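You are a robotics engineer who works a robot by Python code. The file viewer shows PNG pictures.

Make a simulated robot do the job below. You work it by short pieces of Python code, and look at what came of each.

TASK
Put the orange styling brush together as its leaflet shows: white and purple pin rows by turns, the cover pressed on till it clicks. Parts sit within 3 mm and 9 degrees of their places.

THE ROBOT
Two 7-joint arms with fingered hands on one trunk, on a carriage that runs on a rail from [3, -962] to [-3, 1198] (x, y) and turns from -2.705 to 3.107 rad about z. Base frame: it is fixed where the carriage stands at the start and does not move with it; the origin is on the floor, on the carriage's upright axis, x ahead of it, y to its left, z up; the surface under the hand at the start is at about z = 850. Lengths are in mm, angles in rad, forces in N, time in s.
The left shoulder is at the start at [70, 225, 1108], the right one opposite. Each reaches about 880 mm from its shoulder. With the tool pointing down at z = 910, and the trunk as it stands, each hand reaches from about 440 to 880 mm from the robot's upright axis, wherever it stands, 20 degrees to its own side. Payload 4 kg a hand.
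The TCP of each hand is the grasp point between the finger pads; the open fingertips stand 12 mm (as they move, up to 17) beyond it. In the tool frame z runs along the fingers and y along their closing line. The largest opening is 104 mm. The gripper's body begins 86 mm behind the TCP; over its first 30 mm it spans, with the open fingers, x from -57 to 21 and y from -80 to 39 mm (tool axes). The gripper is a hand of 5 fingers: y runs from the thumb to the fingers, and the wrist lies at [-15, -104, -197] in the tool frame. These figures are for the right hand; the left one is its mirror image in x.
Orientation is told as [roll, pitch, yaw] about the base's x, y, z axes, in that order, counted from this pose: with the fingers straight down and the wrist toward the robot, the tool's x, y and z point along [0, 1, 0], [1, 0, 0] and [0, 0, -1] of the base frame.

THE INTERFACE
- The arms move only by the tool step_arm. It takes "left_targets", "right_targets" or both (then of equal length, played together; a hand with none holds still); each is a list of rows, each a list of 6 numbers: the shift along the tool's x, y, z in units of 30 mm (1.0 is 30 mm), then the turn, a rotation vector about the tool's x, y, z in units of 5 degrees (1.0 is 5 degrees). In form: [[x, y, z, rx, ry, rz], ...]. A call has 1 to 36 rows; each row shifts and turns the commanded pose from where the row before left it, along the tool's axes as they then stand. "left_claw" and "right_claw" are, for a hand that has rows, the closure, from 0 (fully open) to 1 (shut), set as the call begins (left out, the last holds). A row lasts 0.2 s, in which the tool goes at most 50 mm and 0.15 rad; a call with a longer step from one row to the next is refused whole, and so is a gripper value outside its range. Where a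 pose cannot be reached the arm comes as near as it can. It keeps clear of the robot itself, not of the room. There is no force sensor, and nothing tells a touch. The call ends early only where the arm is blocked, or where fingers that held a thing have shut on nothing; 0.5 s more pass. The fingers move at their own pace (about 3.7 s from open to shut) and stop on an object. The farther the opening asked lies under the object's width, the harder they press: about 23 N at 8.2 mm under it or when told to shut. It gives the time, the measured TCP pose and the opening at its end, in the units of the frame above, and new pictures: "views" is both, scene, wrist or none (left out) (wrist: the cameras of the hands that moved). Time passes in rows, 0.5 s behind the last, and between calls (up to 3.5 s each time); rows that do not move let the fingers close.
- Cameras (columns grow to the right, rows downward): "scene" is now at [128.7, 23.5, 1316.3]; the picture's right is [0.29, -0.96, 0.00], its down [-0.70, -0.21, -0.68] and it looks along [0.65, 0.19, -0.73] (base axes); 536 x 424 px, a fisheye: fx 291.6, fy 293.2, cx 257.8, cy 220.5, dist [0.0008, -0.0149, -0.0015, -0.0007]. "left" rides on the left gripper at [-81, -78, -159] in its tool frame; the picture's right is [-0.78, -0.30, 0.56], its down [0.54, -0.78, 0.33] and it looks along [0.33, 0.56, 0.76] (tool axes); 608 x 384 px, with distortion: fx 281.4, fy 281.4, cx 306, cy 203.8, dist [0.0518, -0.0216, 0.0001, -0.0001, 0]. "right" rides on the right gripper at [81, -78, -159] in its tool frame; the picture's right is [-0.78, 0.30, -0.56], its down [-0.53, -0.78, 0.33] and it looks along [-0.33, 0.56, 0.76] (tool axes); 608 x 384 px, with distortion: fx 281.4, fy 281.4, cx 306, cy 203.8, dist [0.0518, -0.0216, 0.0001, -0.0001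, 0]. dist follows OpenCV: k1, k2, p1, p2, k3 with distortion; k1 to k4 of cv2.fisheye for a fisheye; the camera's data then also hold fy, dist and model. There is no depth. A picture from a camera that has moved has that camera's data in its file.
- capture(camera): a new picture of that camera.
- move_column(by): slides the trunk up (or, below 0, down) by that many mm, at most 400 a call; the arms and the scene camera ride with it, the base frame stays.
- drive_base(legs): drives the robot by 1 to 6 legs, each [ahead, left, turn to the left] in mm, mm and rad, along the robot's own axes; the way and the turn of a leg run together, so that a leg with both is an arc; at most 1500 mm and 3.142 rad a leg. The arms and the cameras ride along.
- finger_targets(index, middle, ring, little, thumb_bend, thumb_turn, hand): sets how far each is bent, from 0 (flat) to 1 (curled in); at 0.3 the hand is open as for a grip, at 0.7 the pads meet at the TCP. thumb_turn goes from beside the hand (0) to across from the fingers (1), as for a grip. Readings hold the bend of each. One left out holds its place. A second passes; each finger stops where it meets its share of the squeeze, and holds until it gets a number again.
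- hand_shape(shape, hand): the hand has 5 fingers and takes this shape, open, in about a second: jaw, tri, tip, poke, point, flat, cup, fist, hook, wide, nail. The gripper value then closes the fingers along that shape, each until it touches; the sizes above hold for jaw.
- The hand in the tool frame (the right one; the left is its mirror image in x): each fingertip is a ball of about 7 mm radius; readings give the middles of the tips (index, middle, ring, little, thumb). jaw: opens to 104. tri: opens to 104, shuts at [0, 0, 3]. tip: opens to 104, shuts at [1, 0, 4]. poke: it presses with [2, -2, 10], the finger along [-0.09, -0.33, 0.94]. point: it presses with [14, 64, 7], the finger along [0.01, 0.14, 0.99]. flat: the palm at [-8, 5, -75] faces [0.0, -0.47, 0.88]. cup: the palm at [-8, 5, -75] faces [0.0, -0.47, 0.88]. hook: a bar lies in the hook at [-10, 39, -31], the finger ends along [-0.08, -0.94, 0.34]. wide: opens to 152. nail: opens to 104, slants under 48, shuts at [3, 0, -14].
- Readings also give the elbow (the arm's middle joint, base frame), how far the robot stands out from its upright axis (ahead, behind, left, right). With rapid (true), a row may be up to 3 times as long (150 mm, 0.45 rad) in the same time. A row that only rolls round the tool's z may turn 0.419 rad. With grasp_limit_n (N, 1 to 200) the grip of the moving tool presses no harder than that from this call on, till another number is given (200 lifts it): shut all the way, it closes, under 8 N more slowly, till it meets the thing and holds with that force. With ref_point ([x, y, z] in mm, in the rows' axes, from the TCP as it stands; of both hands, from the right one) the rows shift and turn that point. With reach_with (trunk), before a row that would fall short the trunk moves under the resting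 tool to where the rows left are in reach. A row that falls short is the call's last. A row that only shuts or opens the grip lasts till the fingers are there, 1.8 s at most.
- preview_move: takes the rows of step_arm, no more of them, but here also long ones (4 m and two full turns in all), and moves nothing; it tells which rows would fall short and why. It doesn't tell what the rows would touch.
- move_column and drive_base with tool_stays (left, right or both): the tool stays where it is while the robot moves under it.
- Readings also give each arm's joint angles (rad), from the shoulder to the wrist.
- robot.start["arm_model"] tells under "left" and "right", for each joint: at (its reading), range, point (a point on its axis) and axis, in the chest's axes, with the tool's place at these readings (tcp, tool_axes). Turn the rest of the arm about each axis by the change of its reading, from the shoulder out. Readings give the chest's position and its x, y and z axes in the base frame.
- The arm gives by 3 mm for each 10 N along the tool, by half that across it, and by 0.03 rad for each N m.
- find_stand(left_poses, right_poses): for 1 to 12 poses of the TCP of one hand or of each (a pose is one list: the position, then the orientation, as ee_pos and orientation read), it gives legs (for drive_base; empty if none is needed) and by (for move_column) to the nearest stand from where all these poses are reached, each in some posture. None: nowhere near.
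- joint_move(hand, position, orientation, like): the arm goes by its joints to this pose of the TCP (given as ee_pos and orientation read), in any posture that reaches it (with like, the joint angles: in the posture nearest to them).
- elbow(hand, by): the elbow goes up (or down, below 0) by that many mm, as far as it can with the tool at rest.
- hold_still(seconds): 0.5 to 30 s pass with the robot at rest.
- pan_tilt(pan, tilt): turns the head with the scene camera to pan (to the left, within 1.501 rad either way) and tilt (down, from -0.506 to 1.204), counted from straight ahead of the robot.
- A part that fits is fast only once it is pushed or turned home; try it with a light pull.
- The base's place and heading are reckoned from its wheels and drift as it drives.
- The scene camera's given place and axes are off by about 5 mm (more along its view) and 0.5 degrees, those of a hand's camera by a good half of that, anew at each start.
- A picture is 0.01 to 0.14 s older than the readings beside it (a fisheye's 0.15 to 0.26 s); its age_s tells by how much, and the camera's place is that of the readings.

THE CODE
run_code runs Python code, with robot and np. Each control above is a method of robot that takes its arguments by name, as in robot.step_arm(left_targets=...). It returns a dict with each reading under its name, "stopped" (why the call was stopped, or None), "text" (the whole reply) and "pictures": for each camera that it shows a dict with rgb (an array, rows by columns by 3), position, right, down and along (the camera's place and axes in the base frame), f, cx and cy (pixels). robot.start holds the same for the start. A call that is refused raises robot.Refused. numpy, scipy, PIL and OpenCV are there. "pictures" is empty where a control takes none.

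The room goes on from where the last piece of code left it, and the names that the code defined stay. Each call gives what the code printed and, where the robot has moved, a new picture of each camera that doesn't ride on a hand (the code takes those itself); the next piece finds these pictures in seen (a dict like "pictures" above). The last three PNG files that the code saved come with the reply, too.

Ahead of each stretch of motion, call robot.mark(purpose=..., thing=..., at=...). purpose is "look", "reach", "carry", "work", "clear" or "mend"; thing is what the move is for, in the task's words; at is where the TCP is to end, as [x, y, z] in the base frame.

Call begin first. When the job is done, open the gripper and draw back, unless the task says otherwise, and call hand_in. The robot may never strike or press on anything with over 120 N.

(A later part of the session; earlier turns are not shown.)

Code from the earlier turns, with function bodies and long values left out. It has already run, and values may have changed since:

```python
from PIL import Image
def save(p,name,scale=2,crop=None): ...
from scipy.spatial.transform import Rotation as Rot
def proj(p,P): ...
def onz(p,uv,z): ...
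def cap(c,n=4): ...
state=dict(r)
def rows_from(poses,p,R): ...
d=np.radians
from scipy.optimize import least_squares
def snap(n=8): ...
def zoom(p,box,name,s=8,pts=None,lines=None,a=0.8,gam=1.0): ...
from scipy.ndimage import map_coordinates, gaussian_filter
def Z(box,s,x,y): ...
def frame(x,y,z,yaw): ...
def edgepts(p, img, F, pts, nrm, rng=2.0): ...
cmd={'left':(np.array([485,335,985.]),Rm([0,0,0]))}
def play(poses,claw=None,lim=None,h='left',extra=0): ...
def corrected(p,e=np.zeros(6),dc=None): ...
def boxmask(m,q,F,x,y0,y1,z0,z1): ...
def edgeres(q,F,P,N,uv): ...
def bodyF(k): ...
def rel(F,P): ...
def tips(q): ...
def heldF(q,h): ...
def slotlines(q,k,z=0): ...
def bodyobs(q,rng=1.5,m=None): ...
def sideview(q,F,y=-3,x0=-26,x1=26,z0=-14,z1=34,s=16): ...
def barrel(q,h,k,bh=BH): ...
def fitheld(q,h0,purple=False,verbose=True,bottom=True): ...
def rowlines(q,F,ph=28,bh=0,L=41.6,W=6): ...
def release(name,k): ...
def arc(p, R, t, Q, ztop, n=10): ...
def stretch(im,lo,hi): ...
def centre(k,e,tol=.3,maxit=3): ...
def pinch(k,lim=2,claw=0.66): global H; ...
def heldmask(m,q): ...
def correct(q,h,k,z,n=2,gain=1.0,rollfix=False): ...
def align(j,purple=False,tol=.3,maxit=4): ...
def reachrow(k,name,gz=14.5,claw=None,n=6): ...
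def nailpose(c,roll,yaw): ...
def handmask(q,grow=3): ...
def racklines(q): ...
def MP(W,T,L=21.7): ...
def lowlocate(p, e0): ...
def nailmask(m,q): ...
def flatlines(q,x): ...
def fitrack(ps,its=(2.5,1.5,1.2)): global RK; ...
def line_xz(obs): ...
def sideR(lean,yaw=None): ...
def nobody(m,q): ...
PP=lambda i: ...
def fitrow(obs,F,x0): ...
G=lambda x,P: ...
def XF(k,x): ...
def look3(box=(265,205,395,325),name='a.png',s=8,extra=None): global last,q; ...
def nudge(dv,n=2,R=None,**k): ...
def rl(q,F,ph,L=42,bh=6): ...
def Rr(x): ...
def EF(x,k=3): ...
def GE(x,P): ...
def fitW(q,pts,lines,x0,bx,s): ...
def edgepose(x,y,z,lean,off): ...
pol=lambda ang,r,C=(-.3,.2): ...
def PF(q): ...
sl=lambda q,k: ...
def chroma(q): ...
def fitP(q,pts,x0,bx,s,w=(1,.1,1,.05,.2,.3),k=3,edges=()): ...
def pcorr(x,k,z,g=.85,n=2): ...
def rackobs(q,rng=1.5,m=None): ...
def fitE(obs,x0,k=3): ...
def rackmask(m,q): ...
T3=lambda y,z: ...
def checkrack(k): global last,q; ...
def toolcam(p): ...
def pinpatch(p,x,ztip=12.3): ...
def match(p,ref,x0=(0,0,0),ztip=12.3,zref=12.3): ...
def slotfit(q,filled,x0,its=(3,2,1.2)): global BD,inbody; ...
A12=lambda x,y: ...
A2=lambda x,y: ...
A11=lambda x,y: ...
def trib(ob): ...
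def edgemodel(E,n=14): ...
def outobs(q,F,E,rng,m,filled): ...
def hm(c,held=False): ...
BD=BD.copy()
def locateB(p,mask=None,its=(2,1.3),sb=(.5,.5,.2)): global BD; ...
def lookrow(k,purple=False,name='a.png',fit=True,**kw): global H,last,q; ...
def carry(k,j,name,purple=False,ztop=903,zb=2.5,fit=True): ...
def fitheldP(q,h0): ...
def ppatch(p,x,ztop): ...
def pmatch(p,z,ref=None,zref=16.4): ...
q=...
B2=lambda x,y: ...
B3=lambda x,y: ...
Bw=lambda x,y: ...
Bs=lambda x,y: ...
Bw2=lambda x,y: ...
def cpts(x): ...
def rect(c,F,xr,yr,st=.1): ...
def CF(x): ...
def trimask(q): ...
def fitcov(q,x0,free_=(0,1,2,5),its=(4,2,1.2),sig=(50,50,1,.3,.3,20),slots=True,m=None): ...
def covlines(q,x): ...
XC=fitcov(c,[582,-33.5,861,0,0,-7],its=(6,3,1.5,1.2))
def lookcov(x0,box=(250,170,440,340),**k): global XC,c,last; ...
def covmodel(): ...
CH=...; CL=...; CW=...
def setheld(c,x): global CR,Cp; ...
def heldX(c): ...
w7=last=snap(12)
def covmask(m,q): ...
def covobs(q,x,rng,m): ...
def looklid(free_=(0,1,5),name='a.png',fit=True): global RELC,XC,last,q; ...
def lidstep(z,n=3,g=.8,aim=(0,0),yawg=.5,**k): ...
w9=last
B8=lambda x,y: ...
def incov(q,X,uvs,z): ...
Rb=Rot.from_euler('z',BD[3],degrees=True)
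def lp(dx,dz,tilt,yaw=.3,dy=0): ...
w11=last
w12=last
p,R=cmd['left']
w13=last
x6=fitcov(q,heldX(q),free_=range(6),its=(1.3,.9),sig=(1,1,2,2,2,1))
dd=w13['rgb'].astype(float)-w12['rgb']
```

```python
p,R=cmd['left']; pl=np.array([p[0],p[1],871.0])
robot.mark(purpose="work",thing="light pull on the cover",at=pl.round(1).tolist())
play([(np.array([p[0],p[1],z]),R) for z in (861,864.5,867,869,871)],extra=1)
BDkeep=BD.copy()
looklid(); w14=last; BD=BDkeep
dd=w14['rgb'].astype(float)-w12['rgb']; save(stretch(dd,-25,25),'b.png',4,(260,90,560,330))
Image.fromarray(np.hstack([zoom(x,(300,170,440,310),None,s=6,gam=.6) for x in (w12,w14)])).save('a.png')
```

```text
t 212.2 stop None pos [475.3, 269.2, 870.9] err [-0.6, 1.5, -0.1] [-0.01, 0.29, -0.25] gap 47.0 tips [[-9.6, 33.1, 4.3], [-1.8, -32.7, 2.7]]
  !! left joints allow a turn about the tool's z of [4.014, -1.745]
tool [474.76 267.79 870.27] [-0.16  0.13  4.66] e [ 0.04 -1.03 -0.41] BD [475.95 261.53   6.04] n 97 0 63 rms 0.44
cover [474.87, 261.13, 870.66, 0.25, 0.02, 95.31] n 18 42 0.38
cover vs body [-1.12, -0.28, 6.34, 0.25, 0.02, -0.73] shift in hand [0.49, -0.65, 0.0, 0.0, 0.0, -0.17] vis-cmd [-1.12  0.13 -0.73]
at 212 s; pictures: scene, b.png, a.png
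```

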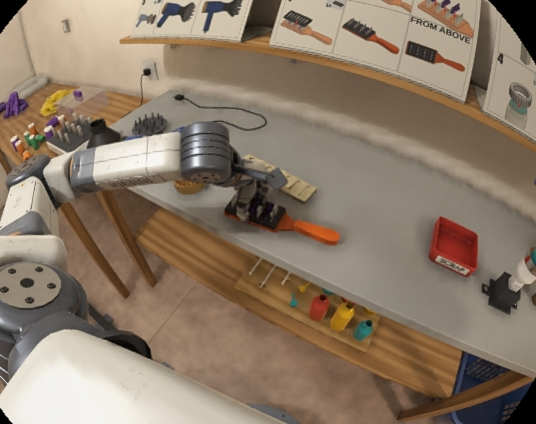

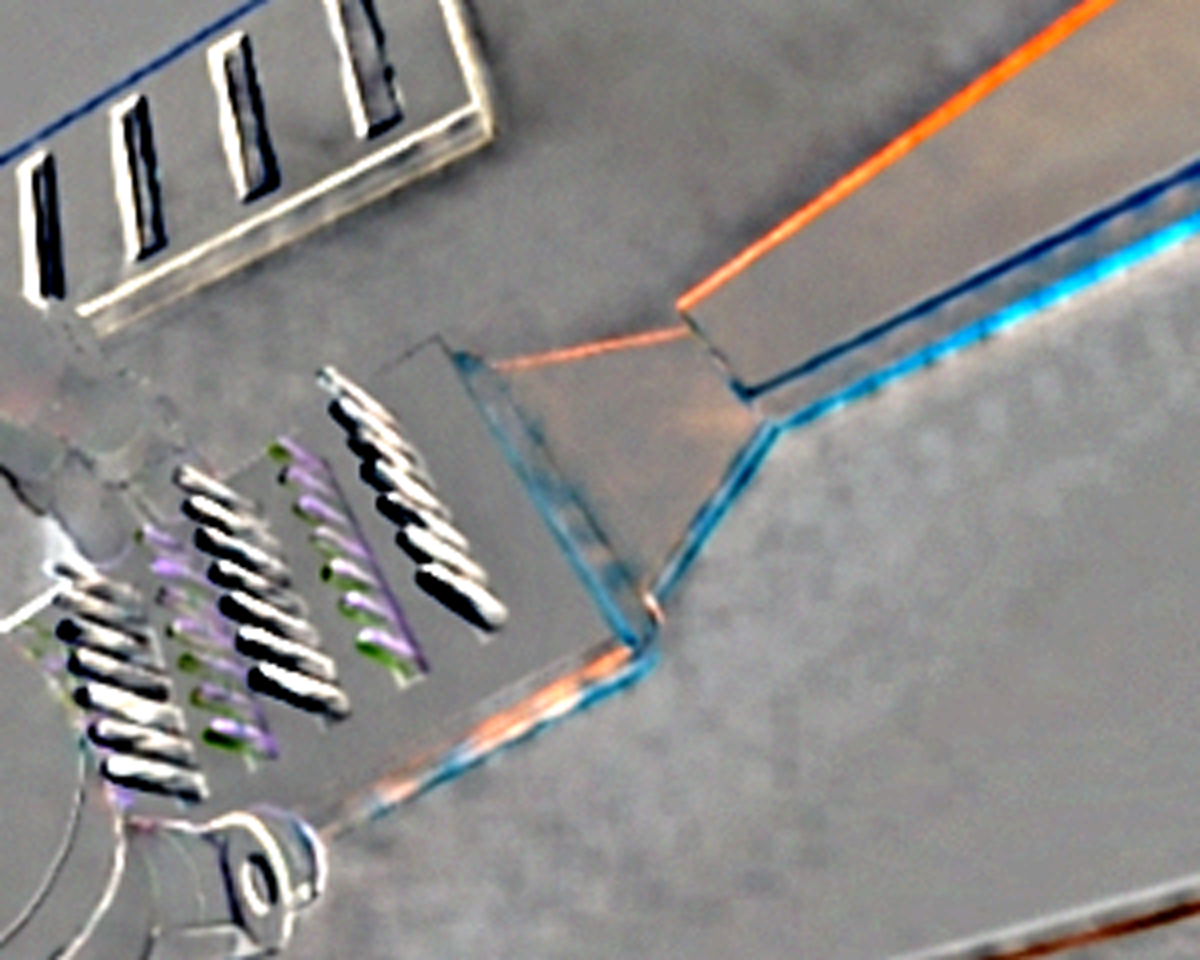

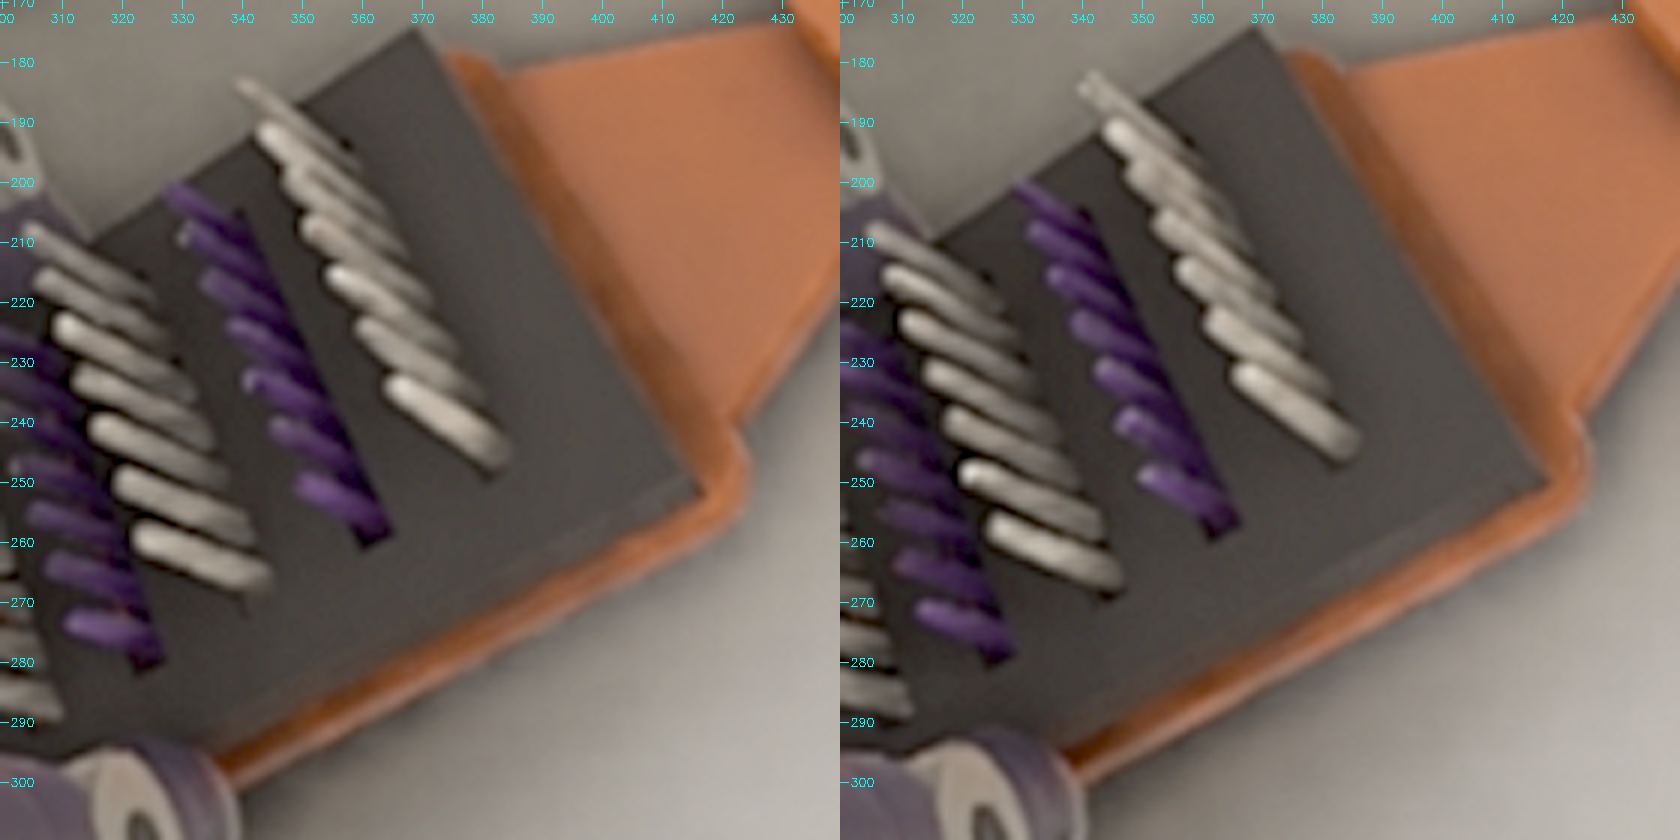

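```python
def pinrect(w):
    c_=corrected(w,w['e']); x=fitcov(c_,heldX(c_),free_=(0,1,2,5),its=(1.5,.9),sig=(1,1,1,2,2,1)); F=CF(x); out=[]
    for xc in (-14,14):
        Y,Zz=np.meshgrid(np.arange(-21,21,.1),np.arange(28,10,-.1)); uv=proj(c_,F(np.c_[0*Y.ravel()+xc,Y.ravel(),Zz.ravel()]))
        out.append(map_coordinates(c_['rgb'].astype(float)[:,:,1],uv.T[::-1],order=3).reshape(Y.shape))
    return np.hstack(out)
ims=[pinrect(w) for w in (w11,w12,w13,w14)]
Image.fromarray(stretch(np.vstack([np.vstack([i,np.full((4,i.shape[1]),255)]) for i in ims]),0,170)).save('a.png')
for i in ims:
    v=i[:,100:420].mean(1); print(round(28-.1*np.argmax(v>(v[:10].mean()+v[-60:].mean())/2),1),end=' ')
```

```text
cover [475.25, 261.22, 870.53, 0.23, 0.1, 95.6] n 18 40 0.43
cover [475.38, 261.16, 868.08, -0.21, 0.23, 94.83] n 20 40 0.38
cover [475.25, 260.94, 868.2, -0.43, 0.13, 94.9] n 17 41 0.43
cover [475.11, 261.31, 870.21, 0.25, 0.02, 95.31] n 19 41 0.36
20.1 23.5 23.7 23.0
at 212 s; pictures: a.png
```

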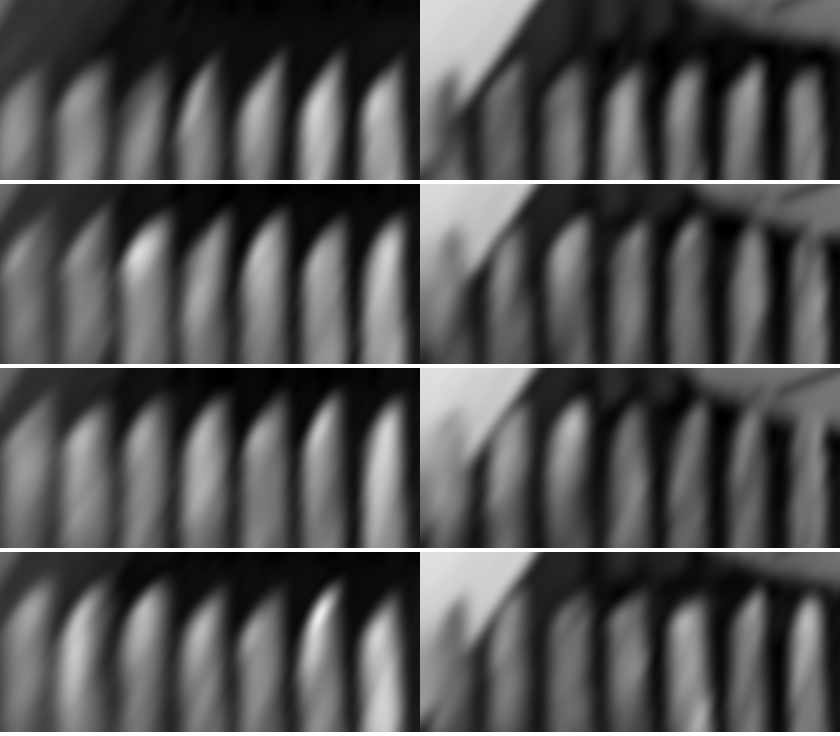

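```python
p,R=cmd['left']; pd=np.array([p[0],p[1],868.0])
robot.mark(purpose="carry",thing="assembled brush",at=pd.round(1).tolist())
play([((p+pd)/2,R),(pd,R)],extra=1)
up=np.array([p[0],p[1],915.]); end=np.array([455.,330.,985.])
robot.mark(purpose="clear",thing="assembled brush",at=end.tolist())
poses=[(pd,R)]*5+[(np.array([p[0],p[1],z]),R) for z in (871,878,889,902,916)]
for i in range(1,7):
    s=i/6; a=up+(end-up)*(s*s*(3-2*s)); a[2]=916+(end[2]-916)*np.sin(np.pi/2*s); poses.append((a,R))
pv=robot.preview_move(left_targets=rows_from(poses,pd,R))['text']; assert pv.startswith('every'),pv
play(poses,claw=0.0,lim=200,extra=2)
w15=last=snap(12); save(last,'a.png')
s=cap('scene',10); zoom(s,(205,170,355,260),'b.png',s=7,gam=.7)
```

```text
t 212.9 stop None pos [475.1, 268.6, 868.8] err [-0.8, 0.9, 0.8] [-0.12, 0.28, -0.25] gap 47.0 tips [[-9.6, 33.1, 4.3], [-1.8, -32.7, 2.7]]
  !! left joints allow a turn about the tool's z of [4.014, -1.745]
t 218.5 stop None pos [454.6, 329.9, 984.5] err [-0.4, -0.1, -0.5] [-0.12, 0.28, -0.25] gap 96.9 tips [[-8.7, 57.8, 2.5], [-0.1, -59.8, 1.2]]
  !! left joints allow a turn about the tool's z of [3.84, -2.269]
at 220 s; pictures: scene, a.png, b.png
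```

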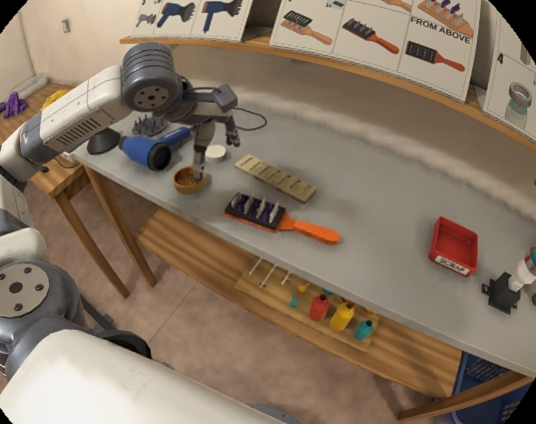

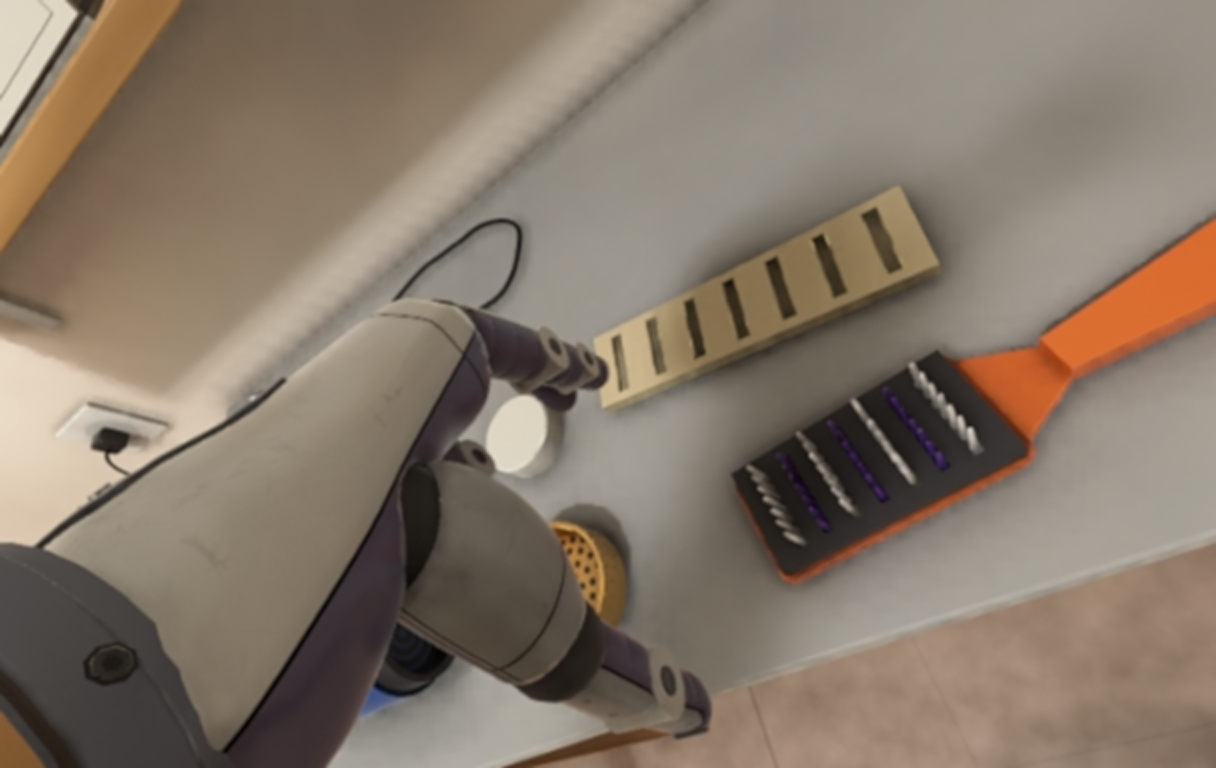

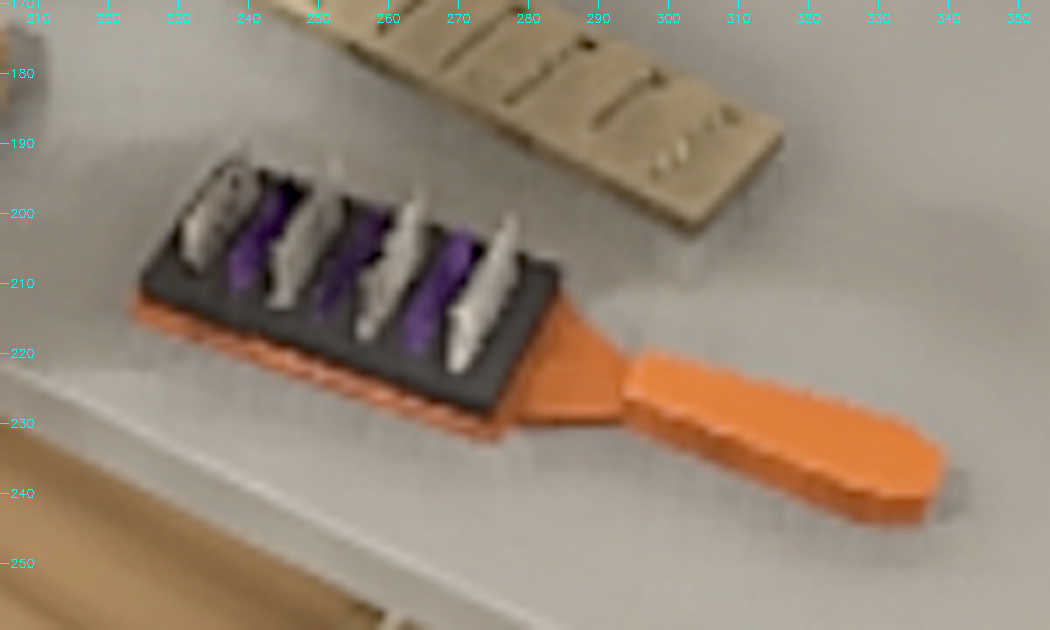

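```python
Xn=np.array([BD[0],BD[1],868,0,0,BD[3]+90])
q=locateB(w15,mask=lambda m,q:boxmask(m,q,CF(Xn),CL+.5,-CW-.5,CW+.5,-CH,1))
Xn=np.array([BD[0],BD[1],868,0,0,BD[3]+90])
def covobs(q,x,rng,m):
    P,N,K=covmodel(); F=CF(x); v=rel(F,q['position'])-P; P=P.copy(); P[(K==0)&((v*N).sum(1)>0),2]=-CH
    uv,g=edgepts(q,q['rgb'].astype(float)[:,:,0],F,P,N,rng); return P,N,K,uv,(g>8)&(K==0)
x=fitcov(q,Xn,free_=range(6),its=(2,1.5),sig=(3,3,3,3,3,3)); print(rel(frame(*BD[:4]),x[:3]).round(2),(x[5]-90-BD[3]).round(2))
zoom(q,(355,160,545,300),'a.png',s=6,gam=.7)
zoom(s,(268,0,480,105),'b.png',s=5)
```

```text
tool [454.45 329.43 984.69] [-0.27  0.11  4.62] e [ 0.35 -0.18 -0.22] BD [475.13 261.24   6.34] n 172 0 66 rms 0.47
cover [474.22, 261.18, 869.93, 0.3, -0.27, 95.95] n 95 0 0.35
[[-0.91  0.04  5.62]] -0.39
at 220 s; pictures: a.png, b.png
```

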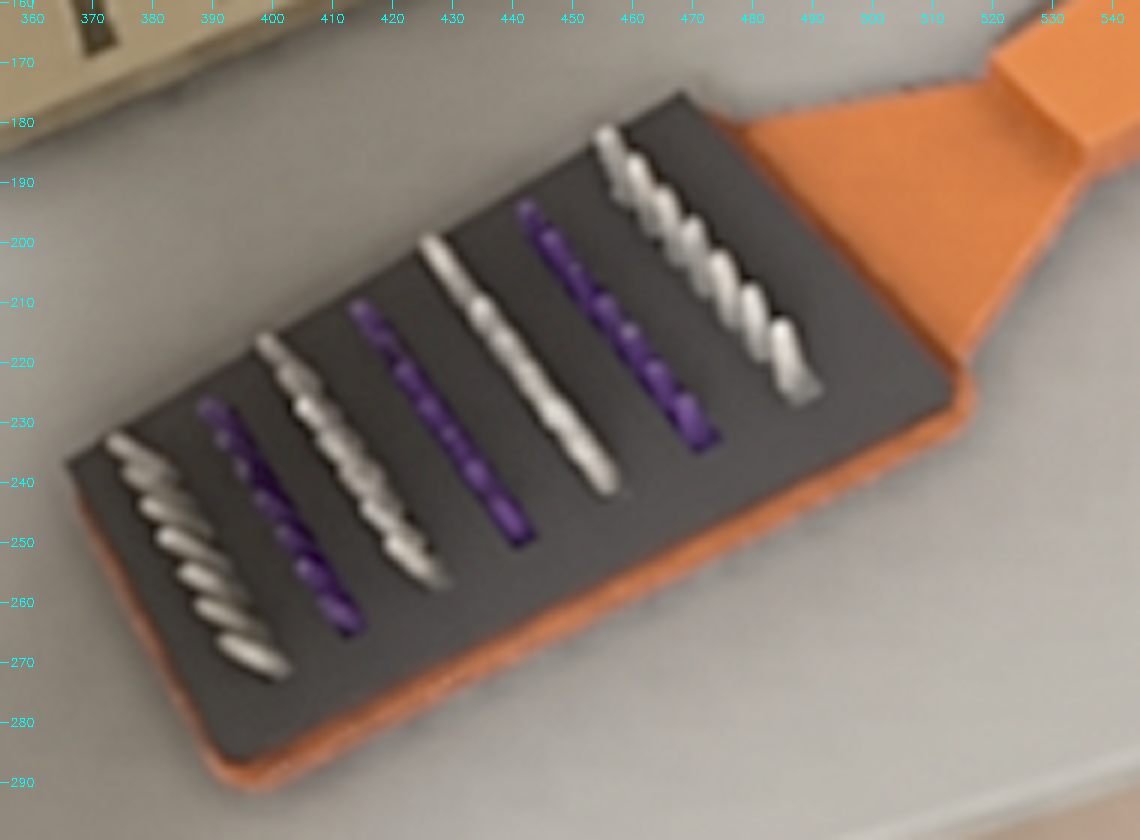

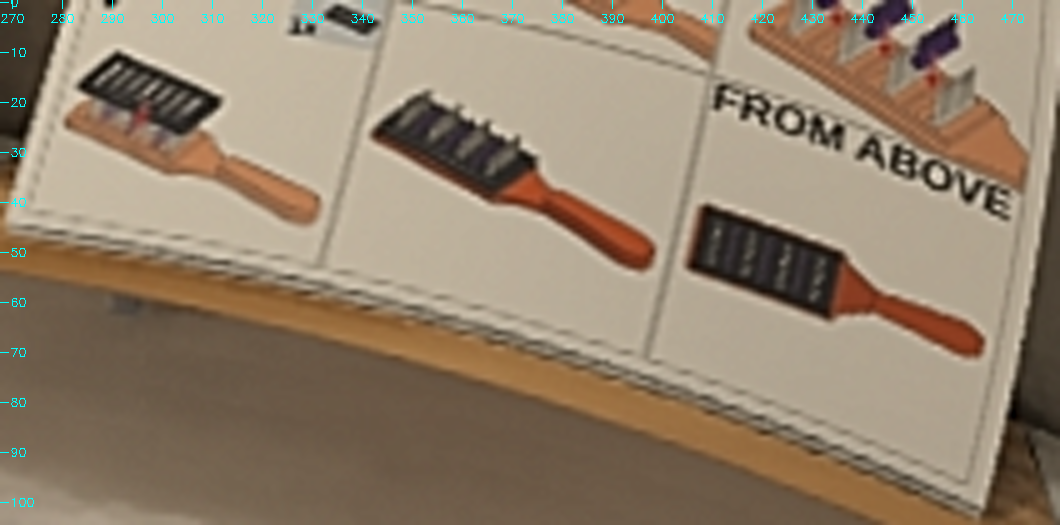

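```python
P,N,K,uv,ok=covobs(q,x,1.5,None)
def f(y):
    X=np.array([BD[0],BD[1],y[0],0,0,BD[3]+90+y[3]]); PP_=P+N*np.where(N[:,0]!=0,y[1],y[2])[:,None]
    return np.arcsinh(edgeres(q,CF(X),PP_[ok],N[ok],uv[ok])/.3)*.5
s_=least_squares(f,[868,0,0,0]); print('top over block',(s_.x[0]-BD[2]).round(2),s_.x[1:].round(2),np.std(s_.fun).round(2))
Bf=lambda a,b:Z((355,160),6,a,b)
print('far white tips in body',rel(frame(*BD[:4]),onz(q,[Bf(116,440),Bf(265,342),Bf(429,243),Bf(606,134)],BD[2]+25.3)).round(1))
# the right hand's camera, where it stands, as a second view
rp=cap('right',10); uvr=proj(rp,[BD[0],BD[1],862])[0]; print(uvr); save(rp,'a.png')
```

```text
top over block 2.74 [ 0.75  0.27 -0.46] 0.38
far white tips in body [[ 17.4  42.   25.3]
 [ 18.4  14.2  25.3]
 [ 18.2 -13.7  25.3]
 [ 18.3 -41.7  25.3]]
[-158.84441684   29.3608411 ]
at 223 s; pictures: a.png
```

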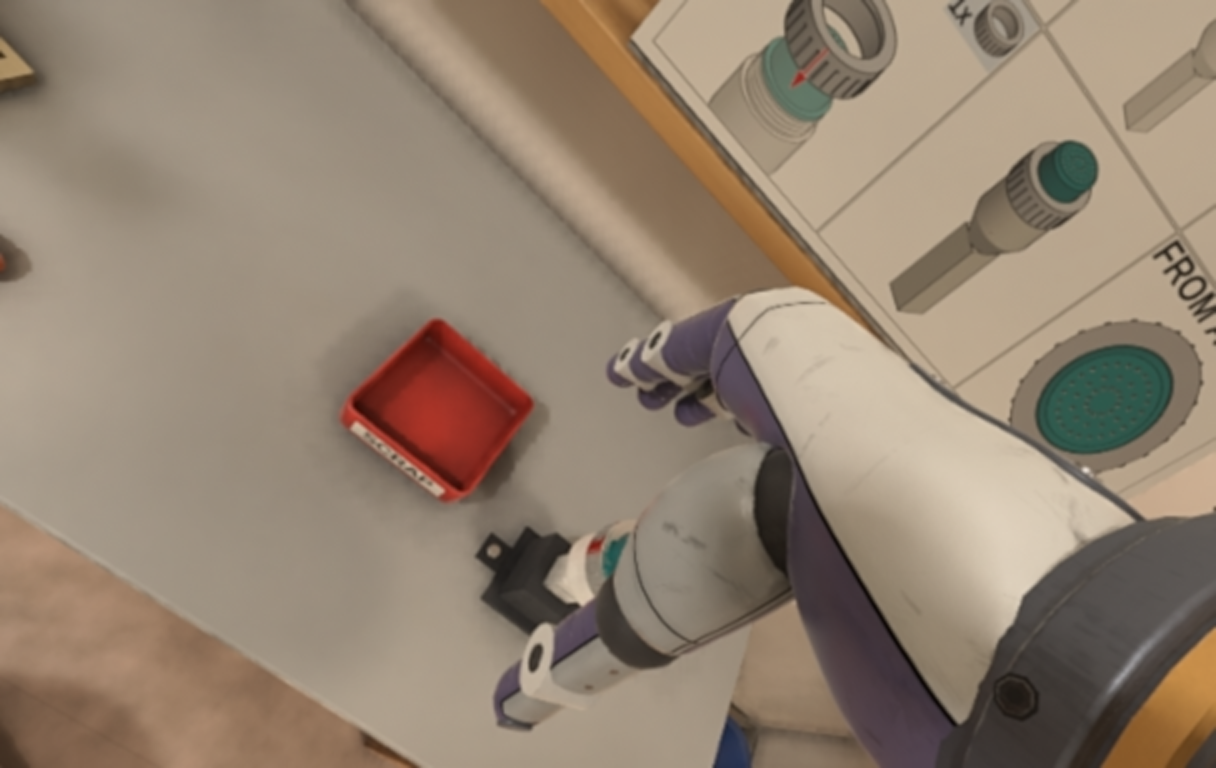

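Request:
hand_in()

```text
Handed in.
```

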